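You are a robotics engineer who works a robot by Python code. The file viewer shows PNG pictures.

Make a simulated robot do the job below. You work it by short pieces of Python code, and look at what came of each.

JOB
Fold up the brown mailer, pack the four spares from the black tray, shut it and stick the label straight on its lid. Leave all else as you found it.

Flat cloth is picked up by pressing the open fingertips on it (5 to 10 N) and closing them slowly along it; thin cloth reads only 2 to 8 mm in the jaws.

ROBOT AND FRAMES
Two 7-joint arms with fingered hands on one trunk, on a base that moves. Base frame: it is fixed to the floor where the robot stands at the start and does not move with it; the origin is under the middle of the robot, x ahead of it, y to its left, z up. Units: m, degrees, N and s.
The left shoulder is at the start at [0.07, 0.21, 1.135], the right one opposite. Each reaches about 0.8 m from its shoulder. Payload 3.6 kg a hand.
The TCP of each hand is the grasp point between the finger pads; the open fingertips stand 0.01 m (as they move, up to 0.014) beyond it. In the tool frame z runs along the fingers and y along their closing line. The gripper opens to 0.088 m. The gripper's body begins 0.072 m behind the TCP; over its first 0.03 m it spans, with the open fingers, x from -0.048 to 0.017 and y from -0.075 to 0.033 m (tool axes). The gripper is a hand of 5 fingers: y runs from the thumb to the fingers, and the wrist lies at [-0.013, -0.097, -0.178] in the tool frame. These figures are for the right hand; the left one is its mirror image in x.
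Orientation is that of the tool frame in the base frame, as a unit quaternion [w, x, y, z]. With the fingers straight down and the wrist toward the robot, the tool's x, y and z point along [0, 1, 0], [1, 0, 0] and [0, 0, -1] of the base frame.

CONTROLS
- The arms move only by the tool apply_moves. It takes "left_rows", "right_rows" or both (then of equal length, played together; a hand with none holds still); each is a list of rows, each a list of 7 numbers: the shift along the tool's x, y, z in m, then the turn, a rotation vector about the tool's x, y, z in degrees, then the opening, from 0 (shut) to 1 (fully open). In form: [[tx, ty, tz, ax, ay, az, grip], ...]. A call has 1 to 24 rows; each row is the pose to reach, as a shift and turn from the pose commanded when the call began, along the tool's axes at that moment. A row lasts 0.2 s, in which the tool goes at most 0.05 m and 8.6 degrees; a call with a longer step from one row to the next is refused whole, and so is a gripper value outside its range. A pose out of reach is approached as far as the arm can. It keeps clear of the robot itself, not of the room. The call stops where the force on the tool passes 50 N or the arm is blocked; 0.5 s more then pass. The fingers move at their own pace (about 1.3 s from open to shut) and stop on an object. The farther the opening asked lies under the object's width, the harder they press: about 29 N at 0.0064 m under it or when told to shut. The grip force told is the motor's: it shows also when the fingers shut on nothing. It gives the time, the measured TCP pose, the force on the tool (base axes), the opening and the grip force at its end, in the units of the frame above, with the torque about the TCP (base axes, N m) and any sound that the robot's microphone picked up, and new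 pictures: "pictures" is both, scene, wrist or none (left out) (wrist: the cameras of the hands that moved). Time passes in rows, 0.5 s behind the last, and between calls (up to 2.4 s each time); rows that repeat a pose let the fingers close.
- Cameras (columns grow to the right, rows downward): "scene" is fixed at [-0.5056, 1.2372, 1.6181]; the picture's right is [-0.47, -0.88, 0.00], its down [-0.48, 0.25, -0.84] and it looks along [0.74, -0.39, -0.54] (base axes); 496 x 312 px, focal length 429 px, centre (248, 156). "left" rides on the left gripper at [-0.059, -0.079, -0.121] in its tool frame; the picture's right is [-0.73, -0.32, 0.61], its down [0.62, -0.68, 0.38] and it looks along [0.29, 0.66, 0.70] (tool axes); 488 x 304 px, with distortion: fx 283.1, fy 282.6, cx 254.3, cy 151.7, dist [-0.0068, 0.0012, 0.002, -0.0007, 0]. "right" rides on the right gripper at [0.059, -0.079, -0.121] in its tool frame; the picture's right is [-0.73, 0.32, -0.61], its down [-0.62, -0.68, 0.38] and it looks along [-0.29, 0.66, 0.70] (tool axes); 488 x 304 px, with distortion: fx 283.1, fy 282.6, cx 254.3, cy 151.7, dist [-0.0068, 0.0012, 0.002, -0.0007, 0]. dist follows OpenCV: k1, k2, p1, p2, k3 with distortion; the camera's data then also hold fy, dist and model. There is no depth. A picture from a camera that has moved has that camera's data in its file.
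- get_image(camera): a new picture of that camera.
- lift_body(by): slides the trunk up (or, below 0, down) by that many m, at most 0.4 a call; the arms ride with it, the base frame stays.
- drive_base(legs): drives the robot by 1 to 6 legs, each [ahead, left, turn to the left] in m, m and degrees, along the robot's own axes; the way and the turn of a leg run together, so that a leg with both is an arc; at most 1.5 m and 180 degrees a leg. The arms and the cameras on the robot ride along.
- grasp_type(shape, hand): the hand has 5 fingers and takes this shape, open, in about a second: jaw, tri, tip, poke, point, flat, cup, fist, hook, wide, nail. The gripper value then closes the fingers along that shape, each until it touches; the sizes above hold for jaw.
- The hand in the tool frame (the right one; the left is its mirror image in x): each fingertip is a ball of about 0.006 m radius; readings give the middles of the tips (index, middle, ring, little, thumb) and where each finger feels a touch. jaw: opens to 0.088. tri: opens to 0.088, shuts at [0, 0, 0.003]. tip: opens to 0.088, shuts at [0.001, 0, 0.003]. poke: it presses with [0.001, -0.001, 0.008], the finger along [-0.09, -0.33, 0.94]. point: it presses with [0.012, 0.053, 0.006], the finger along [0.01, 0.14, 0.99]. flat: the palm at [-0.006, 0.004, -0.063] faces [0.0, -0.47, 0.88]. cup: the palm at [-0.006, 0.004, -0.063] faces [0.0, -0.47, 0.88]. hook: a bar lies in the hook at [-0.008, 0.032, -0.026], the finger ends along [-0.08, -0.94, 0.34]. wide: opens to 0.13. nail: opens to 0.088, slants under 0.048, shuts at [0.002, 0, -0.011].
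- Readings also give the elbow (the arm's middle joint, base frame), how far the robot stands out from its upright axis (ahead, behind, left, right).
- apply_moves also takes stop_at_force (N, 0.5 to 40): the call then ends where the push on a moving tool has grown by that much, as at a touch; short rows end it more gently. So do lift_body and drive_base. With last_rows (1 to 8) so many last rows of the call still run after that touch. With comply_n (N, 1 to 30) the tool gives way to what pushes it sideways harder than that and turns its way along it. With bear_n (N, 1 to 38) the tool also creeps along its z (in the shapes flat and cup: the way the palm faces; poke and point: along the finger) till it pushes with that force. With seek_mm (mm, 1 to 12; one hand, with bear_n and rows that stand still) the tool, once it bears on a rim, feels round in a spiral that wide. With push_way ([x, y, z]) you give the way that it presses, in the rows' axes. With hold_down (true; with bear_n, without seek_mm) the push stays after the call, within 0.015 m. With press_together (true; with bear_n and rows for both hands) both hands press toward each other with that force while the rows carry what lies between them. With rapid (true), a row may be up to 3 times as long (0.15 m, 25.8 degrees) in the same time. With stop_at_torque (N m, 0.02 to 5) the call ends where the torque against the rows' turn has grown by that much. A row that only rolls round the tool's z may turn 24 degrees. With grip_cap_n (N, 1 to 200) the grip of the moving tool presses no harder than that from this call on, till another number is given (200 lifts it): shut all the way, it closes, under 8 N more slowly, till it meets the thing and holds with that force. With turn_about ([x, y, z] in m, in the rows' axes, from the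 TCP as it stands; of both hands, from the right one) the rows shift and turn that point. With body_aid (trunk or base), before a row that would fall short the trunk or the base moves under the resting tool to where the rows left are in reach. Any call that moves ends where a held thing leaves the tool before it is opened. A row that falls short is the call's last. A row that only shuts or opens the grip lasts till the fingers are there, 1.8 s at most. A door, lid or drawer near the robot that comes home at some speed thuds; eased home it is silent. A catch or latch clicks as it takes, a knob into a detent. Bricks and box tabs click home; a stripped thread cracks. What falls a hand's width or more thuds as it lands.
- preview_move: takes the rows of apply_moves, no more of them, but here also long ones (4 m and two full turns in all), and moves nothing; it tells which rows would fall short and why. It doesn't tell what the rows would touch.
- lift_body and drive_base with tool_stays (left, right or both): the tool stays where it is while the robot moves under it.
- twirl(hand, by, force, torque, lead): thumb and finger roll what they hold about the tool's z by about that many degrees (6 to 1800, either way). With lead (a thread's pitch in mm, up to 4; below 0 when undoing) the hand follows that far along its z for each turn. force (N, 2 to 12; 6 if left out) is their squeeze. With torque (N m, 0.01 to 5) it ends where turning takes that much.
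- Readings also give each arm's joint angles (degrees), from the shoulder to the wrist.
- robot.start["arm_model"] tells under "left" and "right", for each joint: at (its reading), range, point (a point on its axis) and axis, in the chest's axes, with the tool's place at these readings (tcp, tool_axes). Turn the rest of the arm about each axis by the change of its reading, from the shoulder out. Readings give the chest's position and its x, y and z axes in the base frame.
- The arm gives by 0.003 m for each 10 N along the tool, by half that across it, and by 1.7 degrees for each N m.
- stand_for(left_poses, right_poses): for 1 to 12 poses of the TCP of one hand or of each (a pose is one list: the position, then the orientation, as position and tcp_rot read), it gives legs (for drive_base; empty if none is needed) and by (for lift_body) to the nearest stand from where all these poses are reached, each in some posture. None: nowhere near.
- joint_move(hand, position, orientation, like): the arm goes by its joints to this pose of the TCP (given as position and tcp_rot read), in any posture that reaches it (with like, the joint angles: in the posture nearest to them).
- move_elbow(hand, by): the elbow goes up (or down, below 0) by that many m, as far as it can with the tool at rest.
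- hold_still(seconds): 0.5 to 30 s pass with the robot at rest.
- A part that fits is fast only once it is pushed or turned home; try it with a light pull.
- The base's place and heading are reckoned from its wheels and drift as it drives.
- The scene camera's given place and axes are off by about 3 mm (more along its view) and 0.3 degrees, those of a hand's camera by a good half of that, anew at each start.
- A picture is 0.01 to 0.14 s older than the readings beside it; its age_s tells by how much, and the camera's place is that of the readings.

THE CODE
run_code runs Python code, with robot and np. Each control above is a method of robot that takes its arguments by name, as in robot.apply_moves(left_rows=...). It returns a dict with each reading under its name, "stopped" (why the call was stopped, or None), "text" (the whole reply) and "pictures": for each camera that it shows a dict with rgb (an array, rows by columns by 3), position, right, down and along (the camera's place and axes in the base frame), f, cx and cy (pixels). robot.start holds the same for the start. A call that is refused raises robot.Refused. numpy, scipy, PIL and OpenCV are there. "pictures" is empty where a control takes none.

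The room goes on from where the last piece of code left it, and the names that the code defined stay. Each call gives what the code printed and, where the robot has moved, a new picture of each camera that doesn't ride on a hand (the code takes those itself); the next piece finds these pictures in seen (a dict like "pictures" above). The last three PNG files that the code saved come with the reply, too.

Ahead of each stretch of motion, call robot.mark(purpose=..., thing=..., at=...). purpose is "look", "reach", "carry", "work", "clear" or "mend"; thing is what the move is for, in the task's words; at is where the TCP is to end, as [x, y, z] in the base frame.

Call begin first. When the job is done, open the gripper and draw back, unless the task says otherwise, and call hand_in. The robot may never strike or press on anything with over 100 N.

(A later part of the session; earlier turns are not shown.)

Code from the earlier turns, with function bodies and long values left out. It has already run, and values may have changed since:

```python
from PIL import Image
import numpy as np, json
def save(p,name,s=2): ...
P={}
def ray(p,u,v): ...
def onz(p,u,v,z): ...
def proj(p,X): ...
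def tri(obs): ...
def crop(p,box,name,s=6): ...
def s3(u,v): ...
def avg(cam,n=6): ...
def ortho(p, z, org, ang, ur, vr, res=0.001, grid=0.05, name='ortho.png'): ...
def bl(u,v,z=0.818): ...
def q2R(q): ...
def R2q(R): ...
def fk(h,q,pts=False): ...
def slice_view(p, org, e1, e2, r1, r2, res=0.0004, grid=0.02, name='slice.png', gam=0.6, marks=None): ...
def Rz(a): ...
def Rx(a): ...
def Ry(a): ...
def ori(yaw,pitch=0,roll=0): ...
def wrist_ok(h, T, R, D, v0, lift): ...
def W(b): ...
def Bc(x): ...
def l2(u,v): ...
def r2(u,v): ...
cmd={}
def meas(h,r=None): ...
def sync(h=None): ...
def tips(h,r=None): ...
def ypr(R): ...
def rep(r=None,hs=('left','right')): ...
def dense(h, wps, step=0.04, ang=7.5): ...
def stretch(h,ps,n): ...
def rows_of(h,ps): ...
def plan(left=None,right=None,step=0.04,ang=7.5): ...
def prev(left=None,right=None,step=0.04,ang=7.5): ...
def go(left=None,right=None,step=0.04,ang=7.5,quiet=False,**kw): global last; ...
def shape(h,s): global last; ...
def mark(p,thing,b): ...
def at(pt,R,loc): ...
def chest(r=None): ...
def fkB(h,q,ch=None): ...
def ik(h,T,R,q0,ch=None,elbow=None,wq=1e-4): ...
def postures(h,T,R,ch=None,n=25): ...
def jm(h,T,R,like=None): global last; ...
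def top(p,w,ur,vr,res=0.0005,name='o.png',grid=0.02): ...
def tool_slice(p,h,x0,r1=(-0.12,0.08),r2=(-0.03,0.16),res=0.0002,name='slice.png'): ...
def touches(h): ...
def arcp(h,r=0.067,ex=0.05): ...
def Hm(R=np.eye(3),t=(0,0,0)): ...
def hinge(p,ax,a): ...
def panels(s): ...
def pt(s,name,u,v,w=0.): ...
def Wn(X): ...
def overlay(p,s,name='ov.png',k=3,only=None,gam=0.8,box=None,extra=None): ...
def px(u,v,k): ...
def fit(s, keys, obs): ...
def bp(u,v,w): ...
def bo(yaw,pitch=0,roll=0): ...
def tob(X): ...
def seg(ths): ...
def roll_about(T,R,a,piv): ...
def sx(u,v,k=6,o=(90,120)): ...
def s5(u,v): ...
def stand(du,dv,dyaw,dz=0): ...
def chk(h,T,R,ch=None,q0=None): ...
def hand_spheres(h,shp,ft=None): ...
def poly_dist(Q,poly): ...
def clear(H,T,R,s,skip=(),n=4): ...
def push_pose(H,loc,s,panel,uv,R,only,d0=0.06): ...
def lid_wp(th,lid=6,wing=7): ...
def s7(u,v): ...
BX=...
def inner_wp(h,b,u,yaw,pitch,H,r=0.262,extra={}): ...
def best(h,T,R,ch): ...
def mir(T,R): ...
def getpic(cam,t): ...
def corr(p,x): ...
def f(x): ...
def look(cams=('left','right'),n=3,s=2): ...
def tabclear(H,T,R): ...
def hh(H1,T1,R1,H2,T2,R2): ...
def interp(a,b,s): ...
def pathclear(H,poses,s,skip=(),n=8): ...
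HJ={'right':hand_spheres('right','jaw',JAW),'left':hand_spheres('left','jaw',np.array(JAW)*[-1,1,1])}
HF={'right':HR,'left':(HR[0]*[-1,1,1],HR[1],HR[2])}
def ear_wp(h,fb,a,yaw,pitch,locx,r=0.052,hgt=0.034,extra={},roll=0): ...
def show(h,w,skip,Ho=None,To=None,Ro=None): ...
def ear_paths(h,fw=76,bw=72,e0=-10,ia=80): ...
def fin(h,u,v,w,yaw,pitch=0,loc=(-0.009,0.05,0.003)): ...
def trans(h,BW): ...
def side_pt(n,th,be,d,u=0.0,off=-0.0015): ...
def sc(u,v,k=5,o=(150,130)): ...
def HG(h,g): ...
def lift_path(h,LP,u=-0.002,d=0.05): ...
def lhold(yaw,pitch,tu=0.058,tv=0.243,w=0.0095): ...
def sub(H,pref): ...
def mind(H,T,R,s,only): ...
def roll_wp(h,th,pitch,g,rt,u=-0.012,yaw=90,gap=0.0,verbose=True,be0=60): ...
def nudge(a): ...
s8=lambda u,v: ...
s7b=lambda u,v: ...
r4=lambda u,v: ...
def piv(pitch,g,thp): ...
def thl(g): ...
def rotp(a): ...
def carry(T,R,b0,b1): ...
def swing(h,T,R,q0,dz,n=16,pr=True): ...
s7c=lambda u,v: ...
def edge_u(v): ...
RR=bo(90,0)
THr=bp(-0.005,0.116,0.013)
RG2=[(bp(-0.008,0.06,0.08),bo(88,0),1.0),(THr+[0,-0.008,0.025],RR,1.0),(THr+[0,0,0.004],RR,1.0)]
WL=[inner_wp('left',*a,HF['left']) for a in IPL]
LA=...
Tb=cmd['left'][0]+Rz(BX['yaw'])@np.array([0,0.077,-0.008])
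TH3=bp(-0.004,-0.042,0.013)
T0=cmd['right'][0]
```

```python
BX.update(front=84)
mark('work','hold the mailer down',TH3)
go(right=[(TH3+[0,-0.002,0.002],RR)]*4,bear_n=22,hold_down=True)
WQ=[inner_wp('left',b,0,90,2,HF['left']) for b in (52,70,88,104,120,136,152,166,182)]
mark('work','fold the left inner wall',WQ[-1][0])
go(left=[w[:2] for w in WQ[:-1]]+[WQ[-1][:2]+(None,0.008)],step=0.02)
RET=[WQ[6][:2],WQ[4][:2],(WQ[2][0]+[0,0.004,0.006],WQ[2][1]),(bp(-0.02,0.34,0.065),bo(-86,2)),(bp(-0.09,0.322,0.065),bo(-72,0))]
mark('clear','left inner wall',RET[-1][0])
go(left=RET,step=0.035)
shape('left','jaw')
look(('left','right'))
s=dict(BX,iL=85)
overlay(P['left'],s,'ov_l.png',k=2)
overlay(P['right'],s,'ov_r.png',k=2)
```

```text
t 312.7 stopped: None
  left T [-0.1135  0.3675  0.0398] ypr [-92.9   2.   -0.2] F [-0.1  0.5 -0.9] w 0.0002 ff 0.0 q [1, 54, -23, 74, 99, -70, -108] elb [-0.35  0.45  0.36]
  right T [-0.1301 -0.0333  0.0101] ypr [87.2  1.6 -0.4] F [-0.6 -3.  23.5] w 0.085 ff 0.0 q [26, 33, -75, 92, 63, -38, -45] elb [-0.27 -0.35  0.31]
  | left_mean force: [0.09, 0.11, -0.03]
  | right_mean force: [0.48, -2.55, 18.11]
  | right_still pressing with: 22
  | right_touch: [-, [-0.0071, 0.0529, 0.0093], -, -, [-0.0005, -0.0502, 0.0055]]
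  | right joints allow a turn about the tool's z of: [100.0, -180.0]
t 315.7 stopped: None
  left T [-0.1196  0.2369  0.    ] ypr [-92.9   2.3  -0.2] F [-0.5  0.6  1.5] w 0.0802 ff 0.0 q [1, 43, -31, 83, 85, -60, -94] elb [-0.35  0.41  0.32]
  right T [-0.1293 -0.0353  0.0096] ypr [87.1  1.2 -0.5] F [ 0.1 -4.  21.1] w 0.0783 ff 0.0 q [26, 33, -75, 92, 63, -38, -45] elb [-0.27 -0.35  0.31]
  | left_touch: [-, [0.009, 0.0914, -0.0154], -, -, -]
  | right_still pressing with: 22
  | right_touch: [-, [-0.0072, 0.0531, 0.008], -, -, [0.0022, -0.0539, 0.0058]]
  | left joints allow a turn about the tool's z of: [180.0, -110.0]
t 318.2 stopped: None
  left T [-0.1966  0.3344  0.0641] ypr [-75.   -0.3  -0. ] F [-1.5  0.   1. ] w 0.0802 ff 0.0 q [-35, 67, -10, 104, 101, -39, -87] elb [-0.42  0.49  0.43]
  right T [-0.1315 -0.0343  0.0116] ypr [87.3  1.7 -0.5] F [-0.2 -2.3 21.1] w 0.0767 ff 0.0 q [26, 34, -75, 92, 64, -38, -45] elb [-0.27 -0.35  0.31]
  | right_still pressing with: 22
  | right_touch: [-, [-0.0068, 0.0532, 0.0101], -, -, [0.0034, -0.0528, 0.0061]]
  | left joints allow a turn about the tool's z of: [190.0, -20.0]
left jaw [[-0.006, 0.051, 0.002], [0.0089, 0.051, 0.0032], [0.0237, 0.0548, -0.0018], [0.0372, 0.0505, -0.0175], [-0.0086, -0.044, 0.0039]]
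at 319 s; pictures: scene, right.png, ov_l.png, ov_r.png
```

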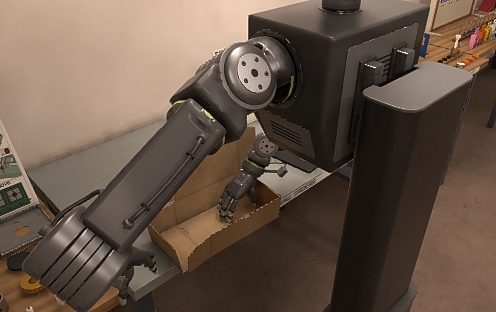

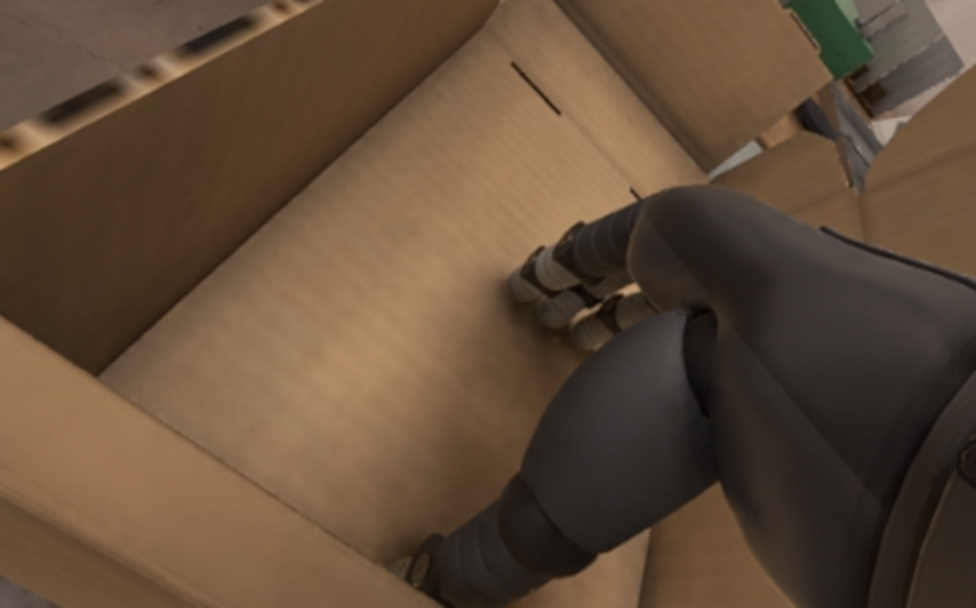

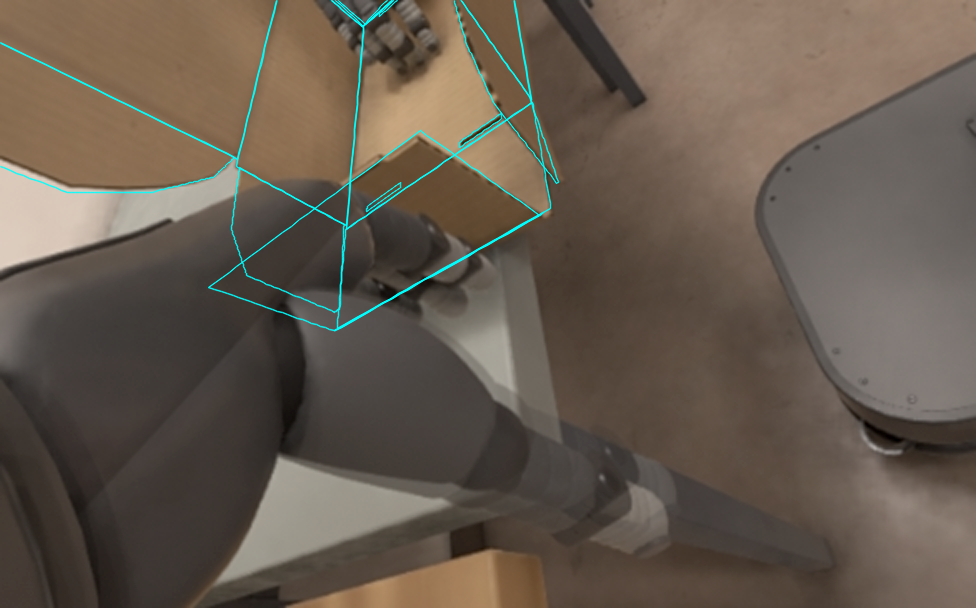

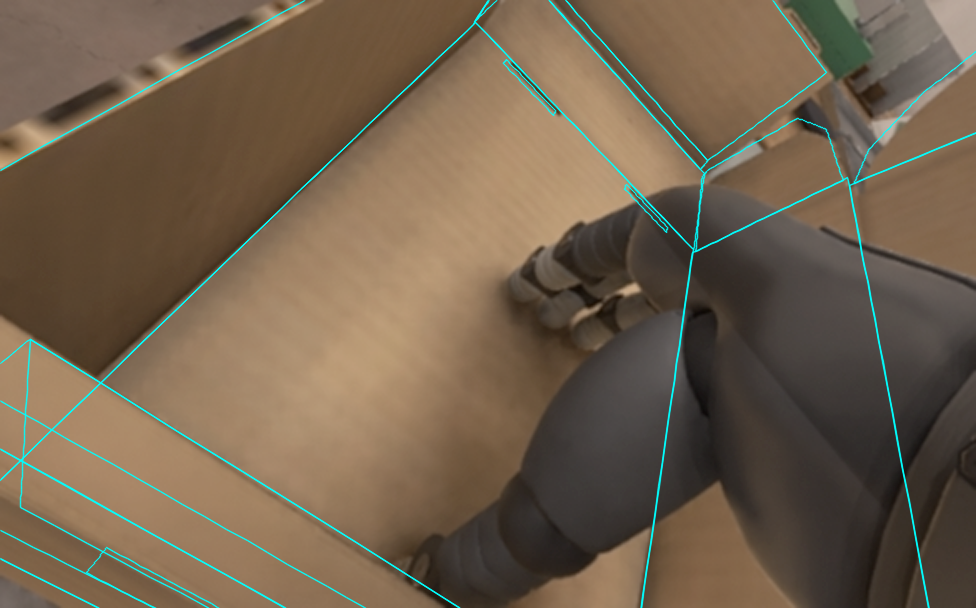

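```python
BX.update(iL=85,front=85,back=87,efL=-3,ebL=3)
def ear_paths2(h):
    sg,n=(1,'R') if h=='right' else (-1,'L')
    EF=[(-6,65,0,-0.025,0.05,0.032,85),(12,68,0,-0.025,0.05,0.032,89),(38,74,0,-0.022,0.05,0.032,89),(62,80,0,-0.018,0.05,0.034,88),(86,86,0,-0.008,0.05,0.038,87),(110,90,0,0.003,0.05,0.042,86),(126,93,0,0.005,0.05,0.044,85),(140,95,0,0.005,0.052,0.046,85)]
    EB=[(0,72,4,0.005,0.055,0.03,86),(16,72,3,0.005,0.053,0.03,89),(40,72,2,0.005,0.05,0.032,89),(64,72,0,0.003,0.05,0.035,88),(88,72,0,-0.012,0.05,0.04,88),(110,70,0,-0.022,0.05,0.044,87),(126,68,0,-0.025,0.05,0.046,86),(140,66,0,-0.025,0.052,0.047,86)]
    F=[ear_wp(h,'f',a,y,p,lx,r_,hg,dict(front=d)) for a,y,p,lx,r_,hg,d in EF]
    Bk=[ear_wp(h,'b',a,y,p,lx,r_,hg,dict(back=d,**{'ef'+n:72})) for a,y,p,lx,r_,hg,d in EB]
    return F,Bk
FW,BW=ear_paths2('left'); q=None
for w in FW: show('left',w,('efL',),HJ['right'],*meas('right')); q=chk('left',w[0],w[1],None,q)
for w in BW: show('left',w,('ebL',),HJ['right'],*meas('right')); q=chk('left',w[0],w[1],None,q)
AP=[(bp(-0.16,0.255,0.045),bo(-65,0)),(FW[0][0]+Rz(BX['yaw'])@[-0.008,0,0],FW[0][1])]
pathclear(HJ['left'],[cmd['left']]+AP,BX)
TR=[fin('left',-0.012,-0.115,0.06,88),fin('left',0.015,-0.165,0.085,80),fin('left',0.05,-0.205,0.105,74,2),fin('left',0.10,-0.212,0.10,72,4),fin('left',0.122,-0.205,0.06,72,4),(BW[0][0]+Rz(BX['yaw'])@[0.007,0,0],BW[0][1])]
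pathclear(HJ['left'],[FW[-1]]+TR,BX,skip=('efL','iL'))
pathclear(HJ['left'],TR[1:],BX,skip=('efL',))
```

```text
[-0.151  0.2    0.036] f3_0.8 [-0.143, 0.175] | oth [(0.0266, 'table', 'f0_1.0'), (0.0335, 'iL', 'f3_0.2'), (0.0384, 'oL', 'f2_1.0')] | hh 0.1762
left [-43, 44, -11, 117, 61, -38, -61] 0.0 [-0.51  0.43  0.37]
[-0.127  0.207  0.038] f3_1.0 [-0.128, 0.175] | oth [(0.0156, 'iL', 'f3_0.2'), (0.0289, 'table', 'f0_1.0'), (0.0299, 'oL', 'f2_1.0')] | hh 0.1706
left [-37, 46, -12, 114, 65, -42, -64] 0.0 [-0.49  0.43  0.36]
[-0.095  0.209  0.038] f3_1.0 [-0.128, 0.18] | oth [(0.0137, 'iL', 'palm'), (0.0263, 'oL', 'f1_1.0'), (0.0293, 'table', 'f0_1.0')] | hh 0.1567
left [-28, 46, -15, 110, 69, -48, -68] 0.0 [-0.46  0.43  0.35]
[-0.068  0.199  0.041] f3_1.0 [-0.13, 0.186] | oth [(0.0168, 'iL', 'th_0.3'), (0.0291, 'front', 'f0_1.0'), (0.0293, 'oL', 'f0_1.0')] | hh 0.1366
left [-19, 45, -19, 107, 70, -55, -71] 0.0 [-0.43  0.42  0.33]
[-0.042  0.184  0.047] f1_0.6 [-0.145, 0.17] | oth [(0.0086, 'iL', 'th_0.3'), (0.0336, 'front', 'f0_1.0'), (0.0345, 'oL', 'f0_1.0')] | hh 0.1145
left [-11, 43, -23, 104, 70, -61, -74] 0.0 [-0.4   0.41  0.32]
[-0.027  0.16   0.051] f0_1.0 [-0.12, 0.166] | oth [(-0.009, 'iL', 'th_0.8'), (0.0366, 'sL', 'th_1.0'), (0.0394, 'base', 'f0_1.0')] | hh 0.0873
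left [-5, 40, -27, 103, 68, -65, -73] 0.0 [-0.38  0.4   0.3 ]
[-0.028  0.145  0.054] f0_1.0 [-0.121, 0.167] | oth [(0.0051, 'iL', 'th_0.8'), (0.0394, 'sL', 'th_1.0'), (0.0398, 'front', 'f0_1.0')] | hh 0.0727
left [-3, 38, -29, 104, 67, -67, -73] 0.0 [-0.37  0.39  0.3 ]
[-0.032  0.133  0.055] f0_1.0 [-0.123, 0.169] | oth [(0.0175, 'iL', 'th_0.8'), (0.0344, 'front', 'f0_1.0'), (0.0433, 'base', 'f0_1.0')] | hh 0.0614
left [-3, 37, -30, 104, 66, -68, -73] 0.0 [-0.37  0.39  0.3 ]
[0.086 0.222 0.031] f0_0.5 [0.142, 0.185] | oth [(0.012, 'iL', 'palm'), (0.0202, 'table', 'th_1.0'), (0.0283, 'oL', 'f0_1.0')] | hh 0.1671
left [8, 33, -20, 77, 77, -63, -79] 0.0 [-0.32  0.37  0.29]
[0.064 0.221 0.033] f0_0.5 [0.142, 0.183] | oth [(0.0091, 'iL', 'palm'), (0.0233, 'table', 'th_1.0'), (0.0241, 'oL', 'f0_1.0')] | hh 0.1598
left [3, 35, -20, 83, 75, -62, -76] 0.0 [-0.34  0.38  0.3 ]
[0.042 0.211 0.037] f0_1.0 [0.109, 0.167] | oth [(0.0123, 'iL', 'palm'), (0.0264, 'oL', 'f0_1.0'), (0.0265, 'wL', 'f1_0.2')] | hh 0.1456
left [-1, 36, -19, 90, 72, -60, -72] 0.0 [-0.36  0.39  0.3 ]
[0.026 0.197 0.042] f0_1.0 [0.112, 0.169] | oth [(0.0134, 'iL', 'th_0.3'), (0.0208, 'wL', 'f3_0.4'), (0.0304, 'oL', 'f0_1.0')] | hh 0.1288
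left [-4, 37, -20, 96, 67, -60, -66] 0.0 [-0.37  0.39  0.3 ]
[0.003 0.178 0.048] f0_1.0 [0.117, 0.183] | oth [(0.001, 'iL', 'th_0.6'), (0.0173, 'efL', 'f0_0.6'), (0.0272, 'wL', 'f3_0.6')] | hh 0.1065
left [-8, 37, -20, 102, 64, -59, -61] 0.0 [-0.39  0.39  0.3 ]
[-0.009  0.152  0.053] f1_0.8 [0.141, 0.181] | oth [(0.0015, 'iL', 'th_0.8'), (0.0264, 'efL', 'f0_0.5'), (0.0336, 'back', 'f3_1.0')] | hh 0.0813
left [-10, 35, -21, 106, 58, -58, -55] 0.0 [-0.4   0.38  0.29]
[-0.007  0.133  0.055] f3_1.0 [0.143, 0.158] | oth [(0.0211, 'iL', 'th_0.8'), (0.0295, 'efL', 'th_0.8'), (0.0318, 'back', 'f3_1.0')] | hh 0.0634
left [-10, 32, -22, 108, 53, -59, -51] 0.0 [-0.4   0.37  0.29]
[-0.005  0.121  0.056] f3_1.0 [0.144, 0.16] | oth [(0.0168, 'efL', 'th_0.8'), (0.0283, 'back', 'f3_1.0'), (0.0293, 'lid', 'f3_0.9')] | hh 0.0518
left [-10, 30, -23, 108, 49, -59, -47] 0.0 [-0.4   0.36  0.28]
  seg 0 (0.0278, 'iL', 'f3_1.0', [-0.098, 0.264, -0.025]) tab (0.059, 'f2_1.0')
  seg 1 (0.0107, 'efL', 'f3_0.9', [-0.14, 0.194, -0.02]) tab (0.0779, 'f3_1.0')
  seg 0 (0.0344, 'front', 'f0_1.0', [-0.123, 0.083, 0.04]) tab (0.0463, 'f1_1.0')
  seg 1 (0.0401, 'wL', 'f3_0.9', [0.181, 0.172, 0.044]) tab (0.054, 'f0_1.0')
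  seg 2 (0.031, 'wL', 'f3_0.6', [0.211, 0.204, 0.027]) tab (0.079, 'f0_1.0')
  seg 3 (0.0235, 'wL', 'f1_0.5', [0.215, 0.209, 0.008]) tab (0.0885, 'th_1.0')
  seg 4 (0.0206, 'ebL', 'f0_1.0', [0.151, 0.202, -0.024]) tab (0.0485, 'th_1.0')
  seg 5 (0.0116, 'ebL', 'f0_0.5', [0.142, 0.184, -0.022]) tab (0.0202, 'th_1.0')
  seg 0 (0.0157, 'iL', 'f1_1.0', [0.046, 0.3, 0.012]) tab (0.079, 'f0_1.0')
  seg 1 (0.0124, 'iL', 'f0_1.0', [0.074, 0.299, 0.006]) tab (0.0885, 'th_1.0')
  seg 2 (0.0152, 'iL', 'f0_1.0', [0.089, 0.293, 0.004]) tab (0.0485, 'th_1.0')
  seg 3 (0.0116, 'ebL', 'f0_0.5', [0.142, 0.184, -0.022]) tab (0.0202, 'th_1.0')
at 319 s; pictures: none, as the robot has not moved
```

```python
BW=[(w[0]-[0,0,0.006*(i>=5)],)+w[1:] for i,w in enumerate(BW)]
mark('work','fold the front left ear in',FW[-1][0])
go(left=AP+[w[:2]+(None,0.015) for w in FW[1:]],step=0.035)
look(('right','scene'),n=2); overlay(P['right'],FW[-1][3],'ov_r0.png',k=2)
mark('reach','back left ear',TR[-1][0])
go(left=TR,step=0.03)
BX.update(efL=73)
look(('left','right'))
overlay(P['left'],BX,'ov_l.png',k=2)
overlay(P['right'],BX,'ov_r.png',k=2)
Image.open('ov_r0.png').save('ov_r1.png')
```

```text
t 323.9 stopped: None
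  left T [-0.1476  0.1438  0.0566] ypr [-97.7  -0.1  -0.2] F [ 1.   2.  -0.6] w 0.0816 ff 0.1 q [2, 43, -39, 105, 70, -62, -70] elb [-0.35  0.41  0.31]
  right T [-0.1309 -0.0337  0.0107] ypr [87.4  1.6 -0.4] F [ 0.4 -2.4 21.6] w 0.0767 ff 0.1 q [26, 34, -75, 92, 63, -38, -45] elb [-0.27 -0.36  0.31]
  | left_touch: [[-0.008, 0.0545, 0.0058], -, -, -, [-0.0002, -0.045, 0.0025]]
  | right_still pressing with: 22
  | right_touch: [-, [-0.007, 0.0529, 0.0083], -, -, [0.0025, -0.0521, 0.0074]]
  | left joints allow a turn about the tool's z of: [190.0, -100.0]
t 327.4 stopped: None
  left T [-0.0162  0.226   0.0325] ypr [-74.7   3.9  -0.2] F [ 0.4  0.2 -0.5] w 0.0817 ff 0.0 q [12, 37, -29, 76, 82, -58, -78] elb [-0.3   0.39  0.31]
  right T [-0.1309 -0.0337  0.0109] ypr [87.3  1.6 -0.4] F [-0.4 -2.5 22.7] w 0.0766 ff 0.1 q [26, 34, -75, 92, 64, -38, -45] elb [-0.27 -0.36  0.31]
  | right_still pressing with: 22
  | right_touch: [-, [-0.0069, 0.0537, 0.0103], -, -, [0.0028, -0.0522, 0.0066]]
  | left joints allow a turn about the tool's z of: [130.0, -110.0]
at 328 s; pictures: scene, ov_l.png, ov_r.png, ov_r1.png
```

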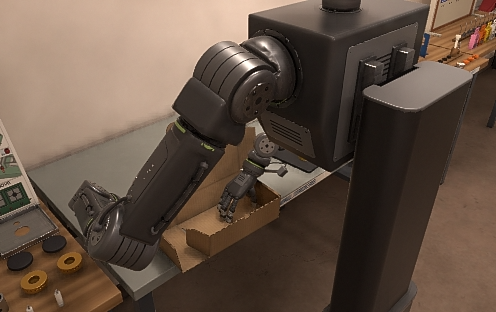

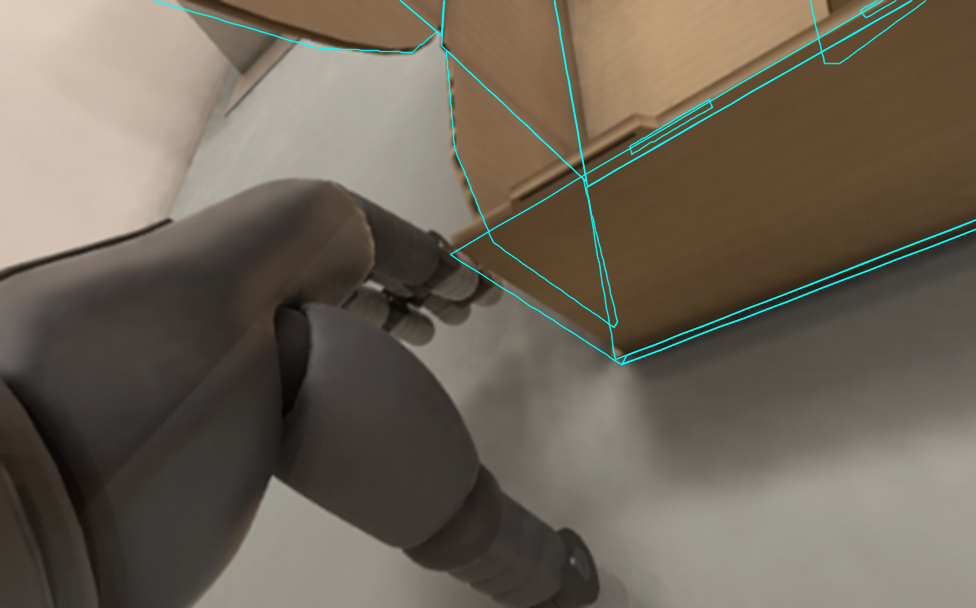

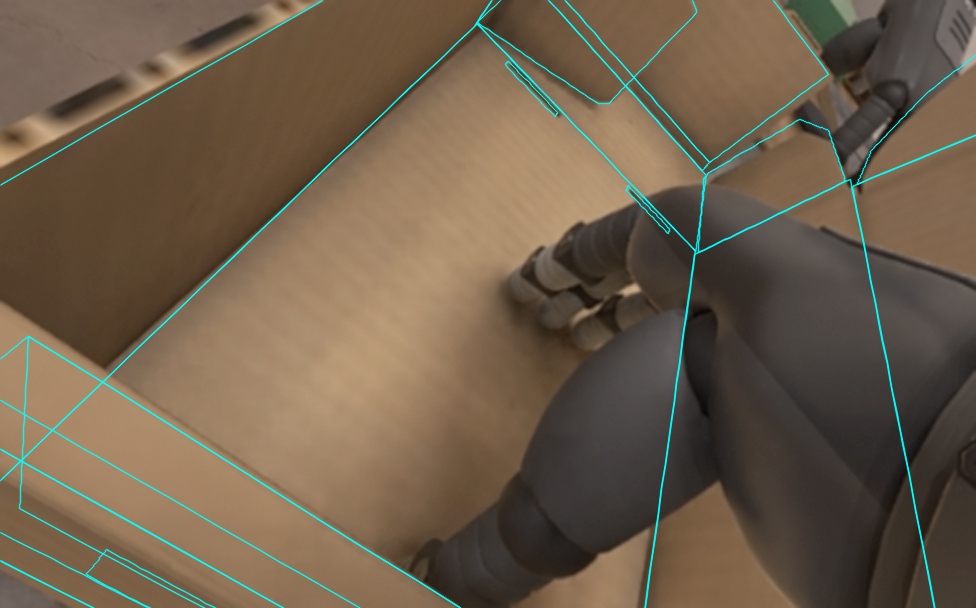

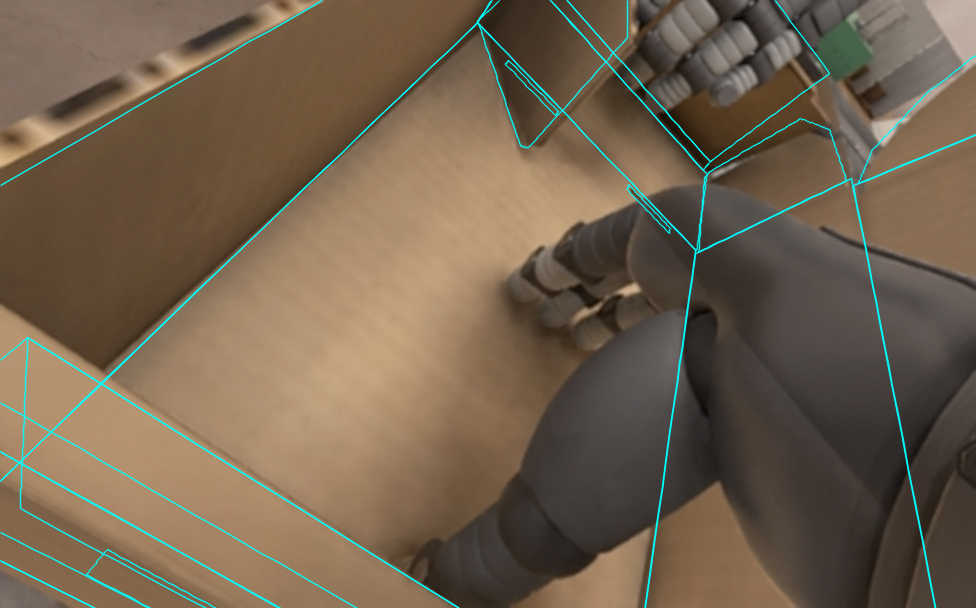

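```python
mark('work','fold the back left ear in',BW[-1][0])
go(left=[w[:2] for w in BW],step=0.015)
look(('right',),n=2); overlay(P['right'],BW[-1][3],'ov_r0.png',k=2)
LP=[(0,85,-3),(8,79,-3),(18,73,-4),(30,67,-6),(42,61,-8),(54,55,-10),(66,50,-12),(78,46,-15),(87,43,-17)]
BX.update(ebL=72)
LW=lift_path('left',LP)
path=[fin('left',0.012,-0.125,0.053,76),LW[0][:2]]
pathclear(HJ['left'],[cmd['left']]+path,BX,skip=('ebL','iL'))
mark('reach','left inner wall',path[-1][0])
go(left=path,step=0.025)
look(('left','right','scene'))
overlay(P['left'],BX,'ov_l.png',k=2)
overlay(P['right'],BX,'ov_r.png',k=2)
Image.open('ov_r0.png').save('ov_r1.png')
q=None; Hs=HG('left',0.02)
for T,R,s in LW:
    print(tob(T).round(3),[x[:3] for x in clear(Hs,T,R,s,n=3)][1:],hh(Hs,T,R,HJ['right'],*meas('right'))[0]); q=chk('left',T,R,None,q)
```

```text
t 331.3 stopped: None
  left T [-0.1256  0.1302  0.0484] ypr [-69.3  -0.1  -0.1] F [-0.8  1.7  1.3] w 0.0811 ff 0.0 q [-6, 38, -32, 108, 51, -51, -42] elb [-0.38  0.39  0.3 ]
  right T [-0.131  -0.0335  0.0107] ypr [87.2  1.3 -0.4] F [ 0.1 -1.4 20.9] w 0.0766 ff 0.1 q [26, 33, -75, 92, 63, -38, -45] elb [-0.27 -0.36  0.31]
  | left_touch: [-, -, [0.0259, 0.0577, -0.0138], [0.0389, 0.0515, -0.013], [-0.0006, -0.0478, 0.0045]]
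  | right_still pressing with: 22
  | right_touch: [-, [-0.0068, 0.051, 0.0094], -, -, [0.0034, -0.0533, 0.0064]]
  | left joints allow a turn about the tool's z of: [220.0, -70.0]
  seg 0 (0.0094, 'efL', 'f0_0.8', [-0.139, 0.197, 0.015]) tab (0.0409, 'f0_1.0')
  seg 1 (0.0012, 'efL', 'f0_1.0', [-0.122, 0.198, 0.001]) tab (0.047, 'f0_1.0')
t 333.0 stopped: None
  left T [-0.1152  0.2165  0.0608] ypr [-93.1  -3.    0. ] F [-0.  -0.7 -0.1] w 0.0808 ff 0.1 q [3, 49, -34, 100, 76, -61, -74] elb [-0.34  0.43  0.34]
  right T [-0.1309 -0.0334  0.0105] ypr [87.3  1.2 -0.4] F [ 0.7 -1.5 20.5] w 0.0762 ff 0.0 q [26, 33, -75, 92, 63, -38, -45] elb [-0.27 -0.35  0.31]
  | right_still pressing with: 22
  | right_touch: [-, [-0.0065, 0.0529, 0.0089], -, -, [0.0031, -0.0532, 0.0069]]
  | left joints allow a turn about the tool's z of: [190.0, -110.0]
[-0.002  0.209  0.06 ] [(0.0309, 'ebL', 'f1_0.5'), (0.0359, 'efL', 'f1_0.5')] 0.1563
left [3, 49, -34, 100, 77, -61, -74] 0.0 [-0.34  0.43  0.34]
[-0.002  0.206  0.072] [(0.0347, 'ebL', 'f1_0.6'), (0.0391, 'efL', 'f1_0.6')] 0.1564
left [3, 50, -34, 102, 77, -62, -72] 0.0 [-0.34  0.44  0.34]
[-0.002  0.199  0.086] [(0.0378, 'ebL', 'f1_0.8'), (0.0416, 'efL', 'f1_0.6')] 0.1536
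left [4, 51, -34, 106, 75, -63, -68] 0.0 [-0.34  0.44  0.35]
[-0.002  0.186  0.101] [(0.0399, 'ebL', 'f1_0.9'), (0.0414, 'efL', 'f0_1.0')] 0.1471
left [5, 50, -35, 110, 71, -66, -62] 0.0 [-0.34  0.44  0.35]
[-0.002  0.17   0.114] [(0.0404, 'efL', 'f0_1.0'), (0.0407, 'ebL', 'f2_1.0')] 0.1383
left [7, 49, -36, 113, 66, -69, -56] 0.0 [-0.33  0.43  0.34]
[-0.002  0.152  0.124] [(0.042, 'ebL', 'f2_1.0'), (0.0429, 'sL', 'th_1.0')] 0.1276
left [9, 46, -38, 116, 62, -73, -50] 0.0 [-0.32  0.42  0.33]
[-0.002  0.131  0.13 ] [(0.0422, 'sL', 'th_1.0'), (0.0467, 'ebL', 'f2_1.0')] 0.1138
left [11, 43, -41, 117, 57, -77, -45] 0.0 [-0.31  0.41  0.32]
[-0.002  0.108  0.131] [(0.0415, 'sL', 'th_1.0'), (0.0483, 'lid', 'f3_1.0')] 0.0962
left [15, 39, -46, 118, 52, -80, -40] 0.0 [-0.29  0.39  0.32]
[-0.002  0.09   0.13 ] [(0.041, 'sL', 'th_1.0'), (0.0479, 'oL', 'th_1.0')] 0.0818
left [20, 38, -52, 117, 50, -80, -35] 0.0 [-0.27  0.38  0.32]
at 334 s; pictures: scene, ov_l.png, ov_r.png, ov_r1.png
```

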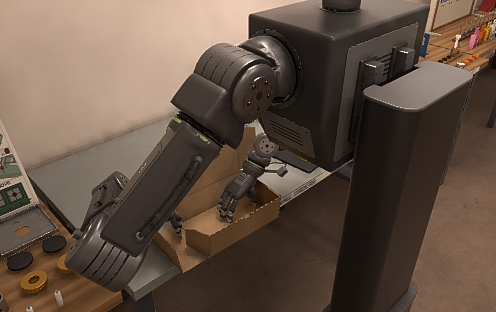

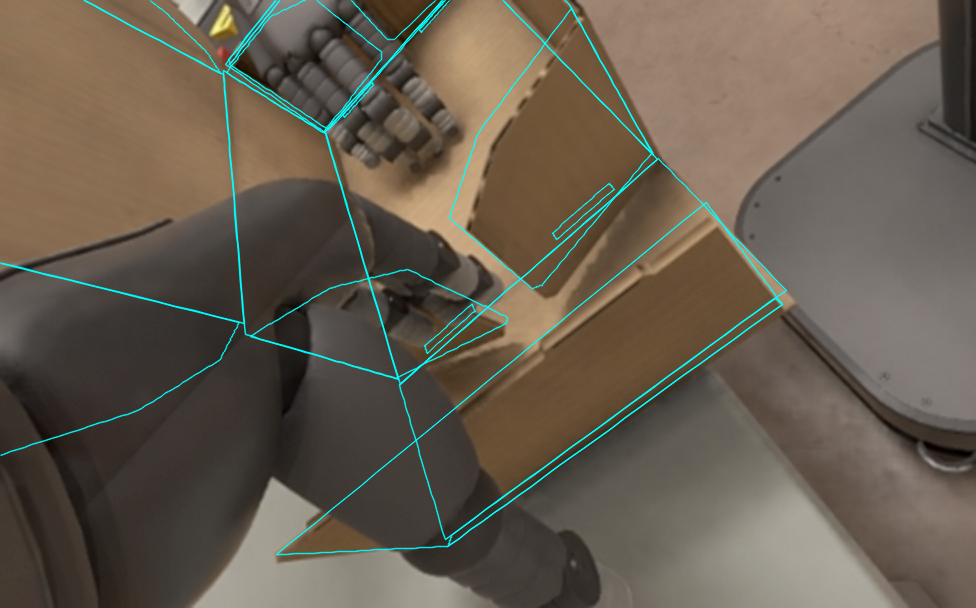

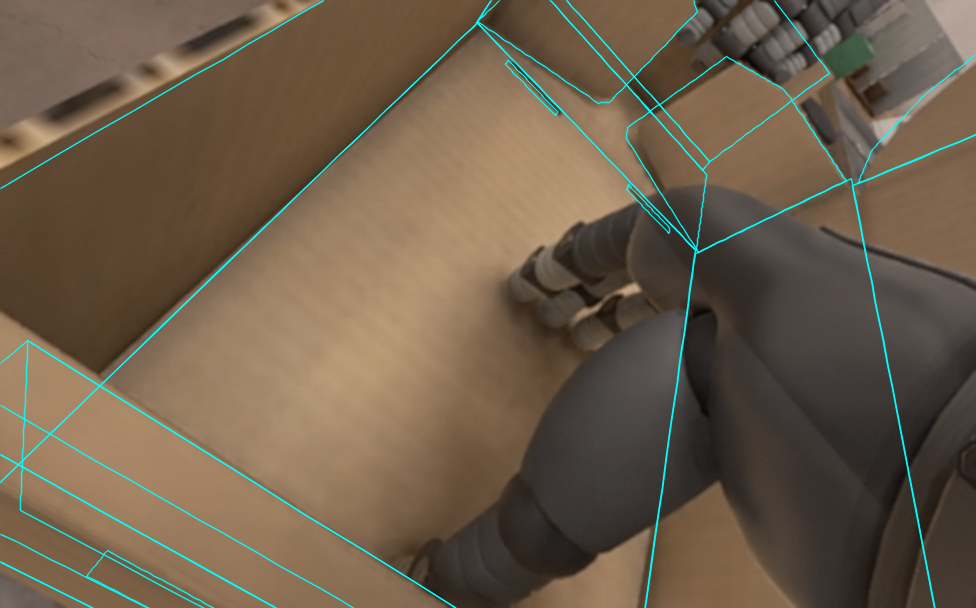

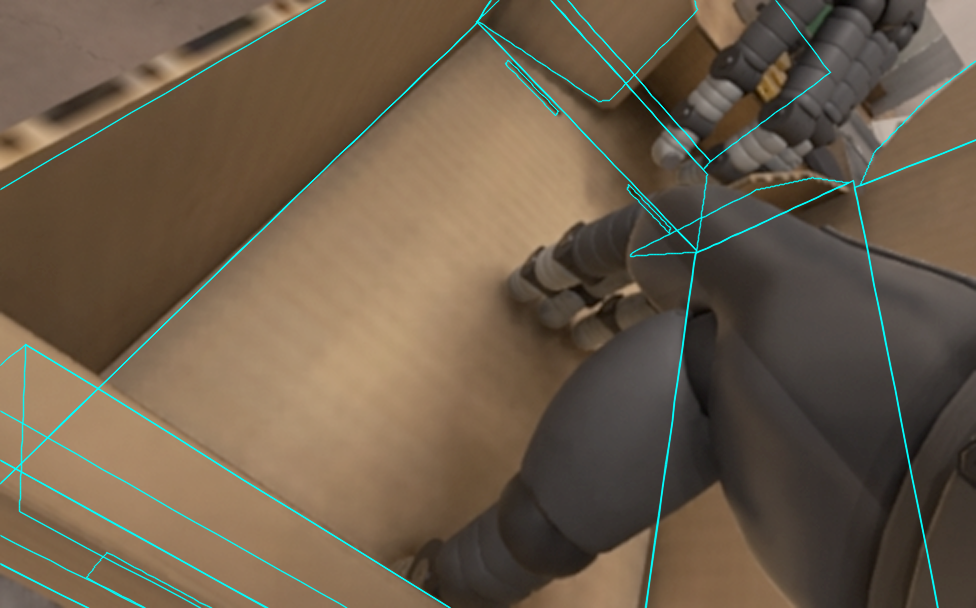

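```python
BX.update(v=0.011,efL=69,ebL=69)
LW=lift_path('left',LP)
go(left=[(LW[0][0],LW[0][1],0.0)],grip_cap_n=12)
mark('work','raise the left side wall',LW[-1][0])
go(left=[w[:2] for w in LW[1:]],step=0.016)
look(('right',),n=2); overlay(P['right'],LW[-1][2],'ov_r0.png',k=2)
BK=lift_path('left',[(72,54,-13),(56,64,-8)])
T1,R1=BK[-1][:2]
RPl=[(42,42,0.85,0.077),(52,41,0.84,0.072),(62,38,0.82,0.068),(72,34,0.78,0.066),(82,30,0.72,0.065),(89,27,0.66,0.064)]
RWl=[roll_wp('left',*a,yaw=min(90,82+i*2)) for i,a in enumerate(RPl)]
L_pre=(RWl[0][0]+Rz(BX['yaw'])@[0,0.066,0.012],RWl[0][1],0.85)
up=[BK[0][:2],(T1,R1),(T1+[0,0.002,0.002],R1,0.25),(T1+[0,0.006,0.018],bo(-88,-3),0.45),(T1+[0,0.016,0.04],bo(-86,6),0.55),(T1+[-0.003,0.055,0.035],bo(-84,22),0.7),(L_pre[0]+[0,0.008,0.022],bo(-82,37),0.85),L_pre]
s=dict(BX,oL=42,iL=64)
pathclear(HG('left',0.6),up[3:],s)
q=None
for w in up+RWl: q=chk('left',w[0],w[1],None,q)
```

```text
t 336.4 stopped: None
  left T [-0.1161  0.2196  0.0597] ypr [-93.  -3.   0.] F [-0.4 -0.3  1.3] w 0.0629 ff 0.1 q [3, 49, -34, 100, 77, -61, -74] elb [-0.34  0.44  0.34]
  right T [-0.131  -0.0336  0.011 ] ypr [87.2  1.7 -0.4] F [ 0.3 -1.5 23.1] w 0.0767 ff 0.2 q [26, 34, -75, 92, 64, -38, -45] elb [-0.27 -0.36  0.31]
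  | right_still pressing with: 22
  | right_touch: [-, [-0.0069, 0.0525, 0.01], -, -, [0.0028, -0.0534, 0.0067]]
  | left joints allow a turn about the tool's z of: [190.0, -120.0]
t 339.9 stopped: None
  left T [-0.1238  0.0995  0.1282] ypr [-92.9 -17.    0.3] F [-0.8  0.   0.2] w 0.016 ff 3.5 q [25, 41, -60, 117, 52, -76, -31] elb [-0.26  0.4   0.33]
  right T [-0.131  -0.0337  0.011 ] ypr [87.3  1.6 -0.4] F [-0.8 -1.9 22. ] w 0.0766 ff 0.0 q [26, 33, -75, 92, 63, -38, -45] elb [-0.27 -0.36  0.31]
  | right_still pressing with: 22
  | right_touch: [-, [-0.0069, 0.0536, 0.0095], -, -, [0.0027, -0.0529, 0.0072]]
  | left joints allow a turn about the tool's z of: [140.0, -50.0]
th 42 p 42 g 0.85 T [-0.008  0.154  0.079] thumb th_1.0 oL 0.077 | beta 109.0 f0_1.0 iL d 0.073 tip [0.109 0.1  ] tab (0.0409, 'th_1.0')
th 52 p 41 g 0.84 T [-0.009  0.142  0.085] thumb th_1.0 oL 0.073 | beta 103.0 f0_1.0 iL d 0.072 tip [0.095 0.105] tab (0.0474, 'th_1.0')
th 62 p 38 g 0.82 T [-0.01   0.13   0.087] thumb th_1.0 oL 0.068 | beta 98.0 f0_1.0 iL d 0.069 tip [0.08  0.105] tab (0.052, 'th_1.0')
th 72 p 34 g 0.78 T [-0.011  0.119  0.089] thumb th_1.0 oL 0.067 | beta 94.0 f0_1.0 iL d 0.064 tip [0.065 0.102] tab (0.0563, 'th_1.0')
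th 82 p 30 g 0.72 T [-0.012  0.108  0.089] thumb th_1.0 oL 0.066 | beta 89.0 f0_1.0 iL d 0.057 tip [0.049 0.098] tab (0.0595, 'th_1.0')
th 89 p 27 g 0.66 T [-0.012  0.102  0.088] thumb th_1.0 oL 0.065 | beta 88.0 f0_1.0 iL d 0.05 tip [0.038 0.09 ] tab (0.0603, 'th_1.0')
  seg 0 (0.0098, 'iL', 'th_1.0', [-0.003, 0.277, -0.019]) tab (0.1252, 'f0_1.0')
  seg 1 (0.0204, 'iL', 'f1_1.0', [0.005, 0.308, -0.006]) tab (0.1327, 'th_1.0')
  seg 2 (0.0127, 'iL', 'f0_1.0', [-0.009, 0.291, -0.019]) tab (0.0823, 'th_1.0')
  seg 3 (0.014, 'iL', 'f0_1.0', [-0.009, 0.246, -0.023]) tab (0.0584, 'th_1.0')
left [23, 47, -56, 117, 59, -69, -37] 0.0 [-0.27  0.42  0.35]
left [20, 53, -53, 115, 67, -62, -46] 0.0 [-0.29  0.44  0.36]
left [20, 53, -53, 115, 67, -62, -46] 0.0 [-0.29  0.44  0.37]
left [18, 57, -50, 117, 74, -58, -49] 0.0 [-0.3   0.45  0.38]
left [13, 62, -44, 117, 88, -51, -59] 0.0 [-0.32  0.47  0.4 ]
left [-6, 62, -25, 106, 117, -53, -90] 0.0 [-0.37  0.47  0.39]
left [-7, 50, -19, 82, 130, -71, -113] 0.0 [-0.38  0.44  0.34]
left [-4, 44, -21, 73, 132, -77, -119] 0.0 [-0.37  0.42  0.32]
left [-4, 39, -24, 78, 127, -69, -117] 0.0 [-0.37  0.4   0.31]
left [-4, 40, -26, 81, 125, -67, -114] 0.0 [-0.37  0.4   0.31]
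left [-3, 41, -28, 85, 122, -64, -110] 0.0 [-0.36  0.4   0.31]
left [-1, 42, -31, 89, 117, -61, -105] 0.0 [-0.36  0.4   0.31]
left [1, 42, -34, 92, 112, -59, -100] 0.0 [-0.35  0.41  0.31]
left [2, 43, -36, 94, 107, -57, -96] 0.0 [-0.35  0.41  0.32]
at 340 s; pictures: scene, right.png, ov_r0.png
```

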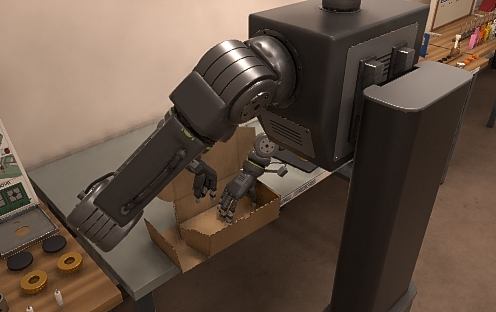

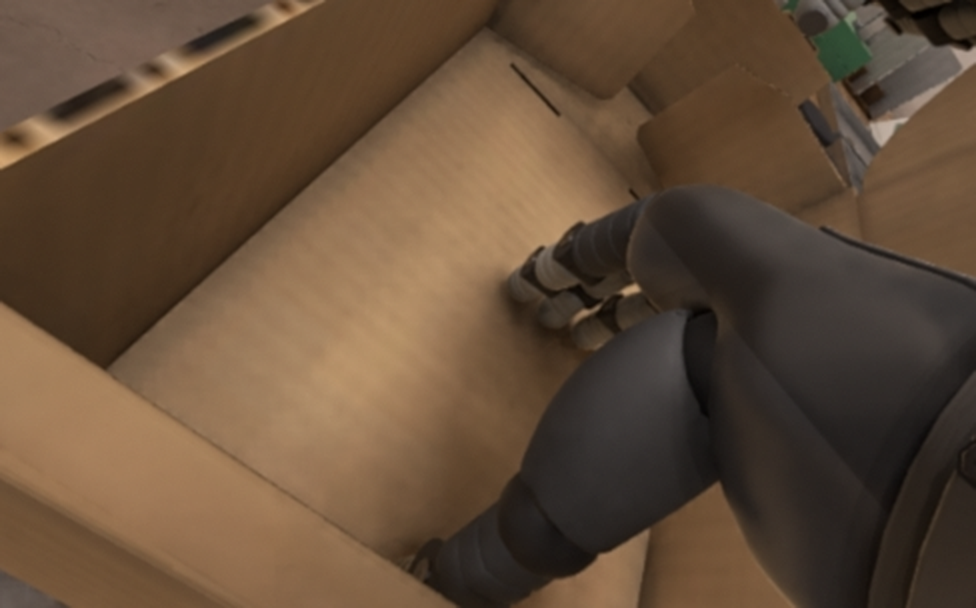

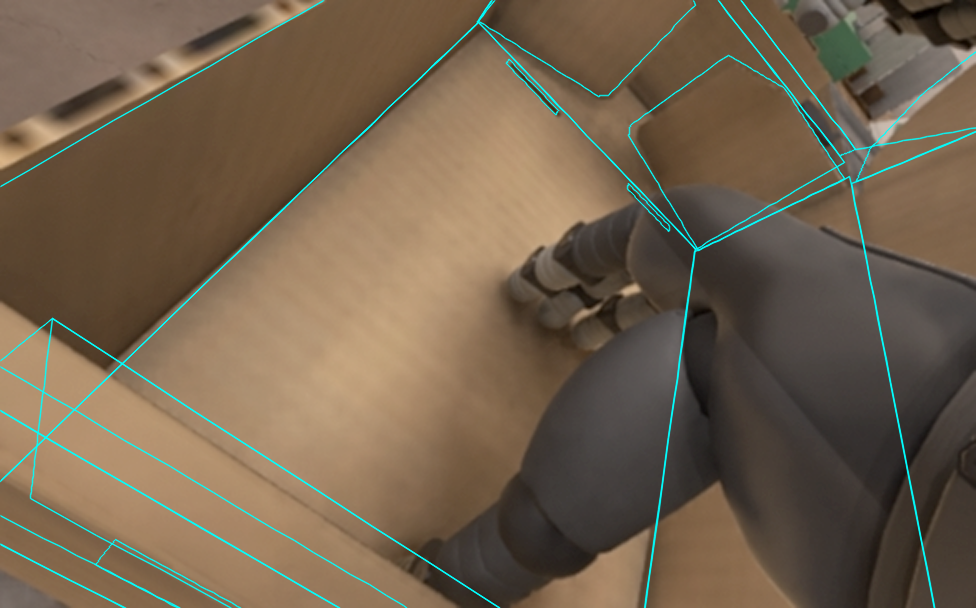

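```python
look(('left',),n=2)
bk=[(bp(-0.002,0.15,0.128),bo(-90,-10),0.3),(bp(-0.002,0.2,0.118),bo(-90,-4),0.5),(bp(-0.002,0.209,0.09),bo(-90,-3),0.5),(LW[0][0],LW[0][1],0.5)]
pathclear(HG('left',0.45),[cmd['left']]+bk,BX)
mark('mend','left inner wall',LW[0][0])
go(left=bk,step=0.03)
look(('left',),n=2); overlay(P['left'],BX,'ov_l.png',k=2)
```

```text
seg 0 (0.0394, 'ebL', 'f2_1.0', [0.191, 0.178, 0.016]) tab (0.1095, 'f0_1.0')
  seg 1 (0.0265, 'iL', 'th_1.0', [-0.002, 0.314, -0.007]) tab (0.1033, 'f0_1.0')
  seg 2 (0.0155, 'iL', 'th_1.0', [-0.002, 0.289, -0.024]) tab (0.0757, 'f0_1.0')
  seg 3 (0.016, 'iL', 'th_1.0', [-0.002, 0.282, -0.025]) tab (0.0461, 'f0_1.0')
t 343.8 stopped: None
  left T [-0.1163  0.2224  0.0601] ypr [-93.4  -2.7  -0. ] F [ 0.1 -0.2 -0.4] w 0.0427 ff 0.0 q [17, 58, -56, 100, 87, -49, -73] elb [-0.31  0.46  0.38]
  right T [-0.1312 -0.0332  0.0108] ypr [87.4  1.5 -0.3] F [-0.2 -1.1 20.9] w 0.0769 ff 0.0 q [26, 33, -75, 92, 63, -38, -45] elb [-0.27 -0.36  0.31]
  | right_still pressing with: 22
  | right_touch: [-, [-0.0057, 0.052, 0.0084], -, -, [0.0037, -0.0527, 0.0071]]
  | left joints allow a turn about the tool's z of: [190.0, -160.0]
at 344 s; pictures: scene, left.png, ov_l.png
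```

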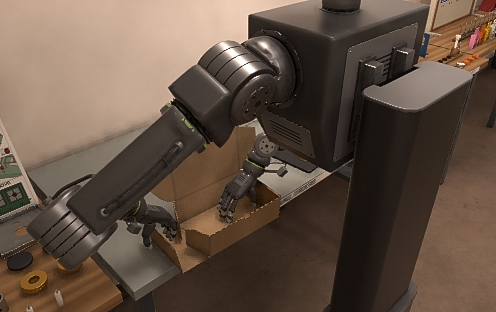

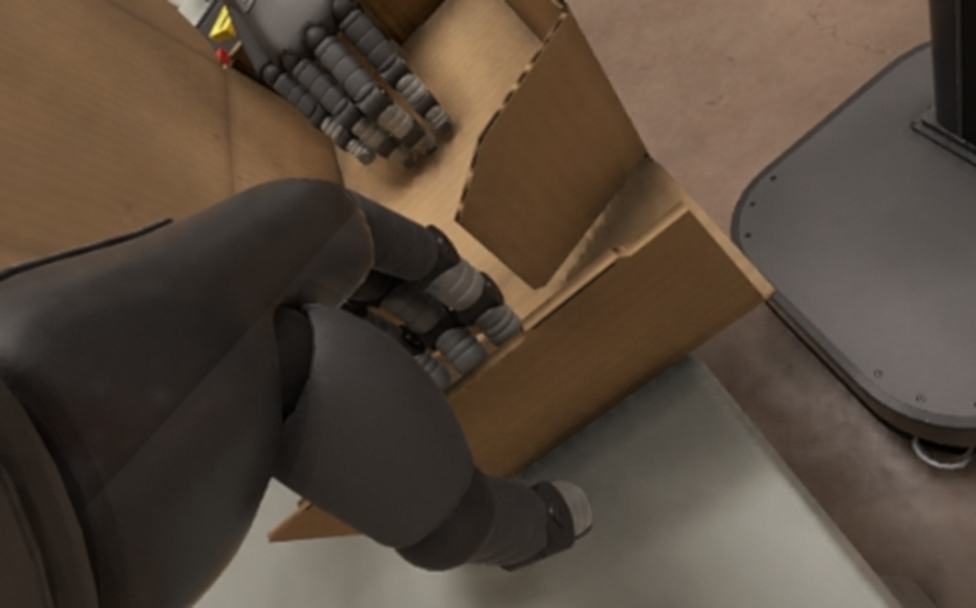

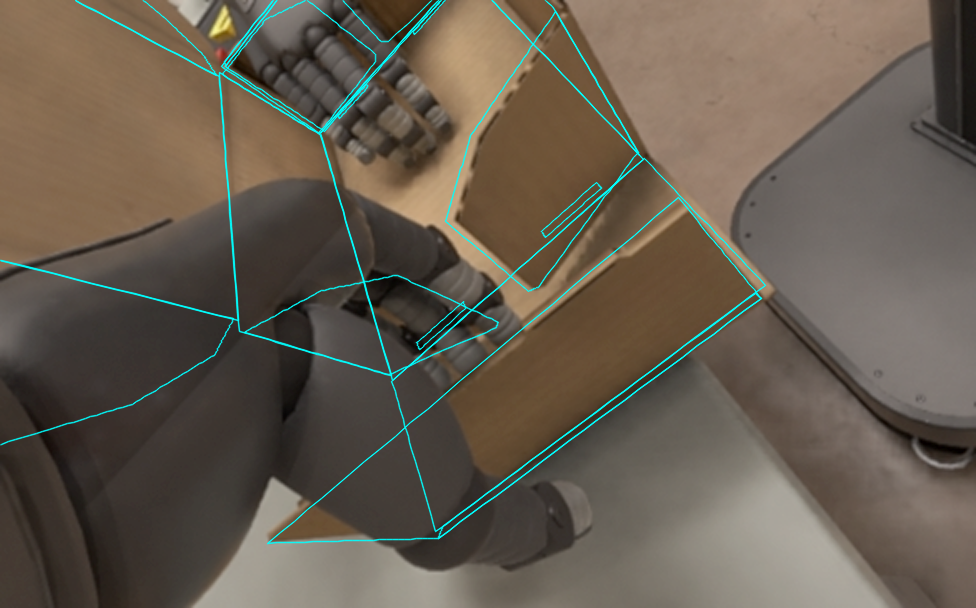

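```python
def grasp(h,g=0.0,cap=None,tries=3):
    kw={} if cap is None else dict(grip_cap_n=cap)
    for i in range(tries):
        r=go(**{h:[(cmd[h][0],cmd[h][1],g)]},quiet=True,**kw)
        if r[h+'_finger_force']>0.7*min(cap or 29,29): break
    print(h,'width',r[h+'_grip_width'],'force',r[h+'_finger_force'],'t',r['t'],'touch',r.get(h+'_touch'))
    return r
r=grasp('left',0.0,14)
if r['left_finger_force']>9:
    mark('work','raise the left side wall',LW[-1][0])
    go(left=[w[:2] for w in LW[1:]],step=0.016)
    look(('right','left'),n=2); overlay(P['right'],LW[-1][2],'ov_r.png',k=2); overlay(P['left'],LW[-1][2],'ov_l.png',k=2)
```

```text
left width 0.0001 force 14.3 t 348.3 touch [[-0.0005, 0.0006, 0.0038], [0.0093, 0.0008, 0.0032], [0.0239, 0.0003, 0.0006], [0.0372, -0.0032, -0.0088], [0.0003, -0.0034, 0.0009]]
t 350.8 stopped: stopped in row 10 (left hand): the held thing left the tool; the commanded pose is now the measured one
  left T [-0.1189  0.1648  0.1267] ypr [-93.2 -10.    0. ] F [ 0.2  0.  -0.5] w 0.0001 ff 13.7 q [24, 55, -58, 117, 67, -61, -44] elb [-0.28  0.45  0.38]
  right T [-0.1307 -0.0336  0.0113] ypr [87.4  1.6 -0.3] F [-1.  -2.2 16.8] w 0.0805 ff 0.1 q [26, 34, -75, 92, 63, -38, -45] elb [-0.27 -0.36  0.31]
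  | right_still pressing with: 22
  | right_touch: [-, [-0.0114, 0.0509, 0.0098], -, -, [0.0, -0.0512, 0.0068]]
  | left joints allow a turn about the tool's z of: [180.0, -130.0]
  | stopped in row 10 (left hand): the held thing left the tool; the commanded pose is now the measured one
at 351 s; pictures: scene, left.png, ov_r.png, ov_l.png
```

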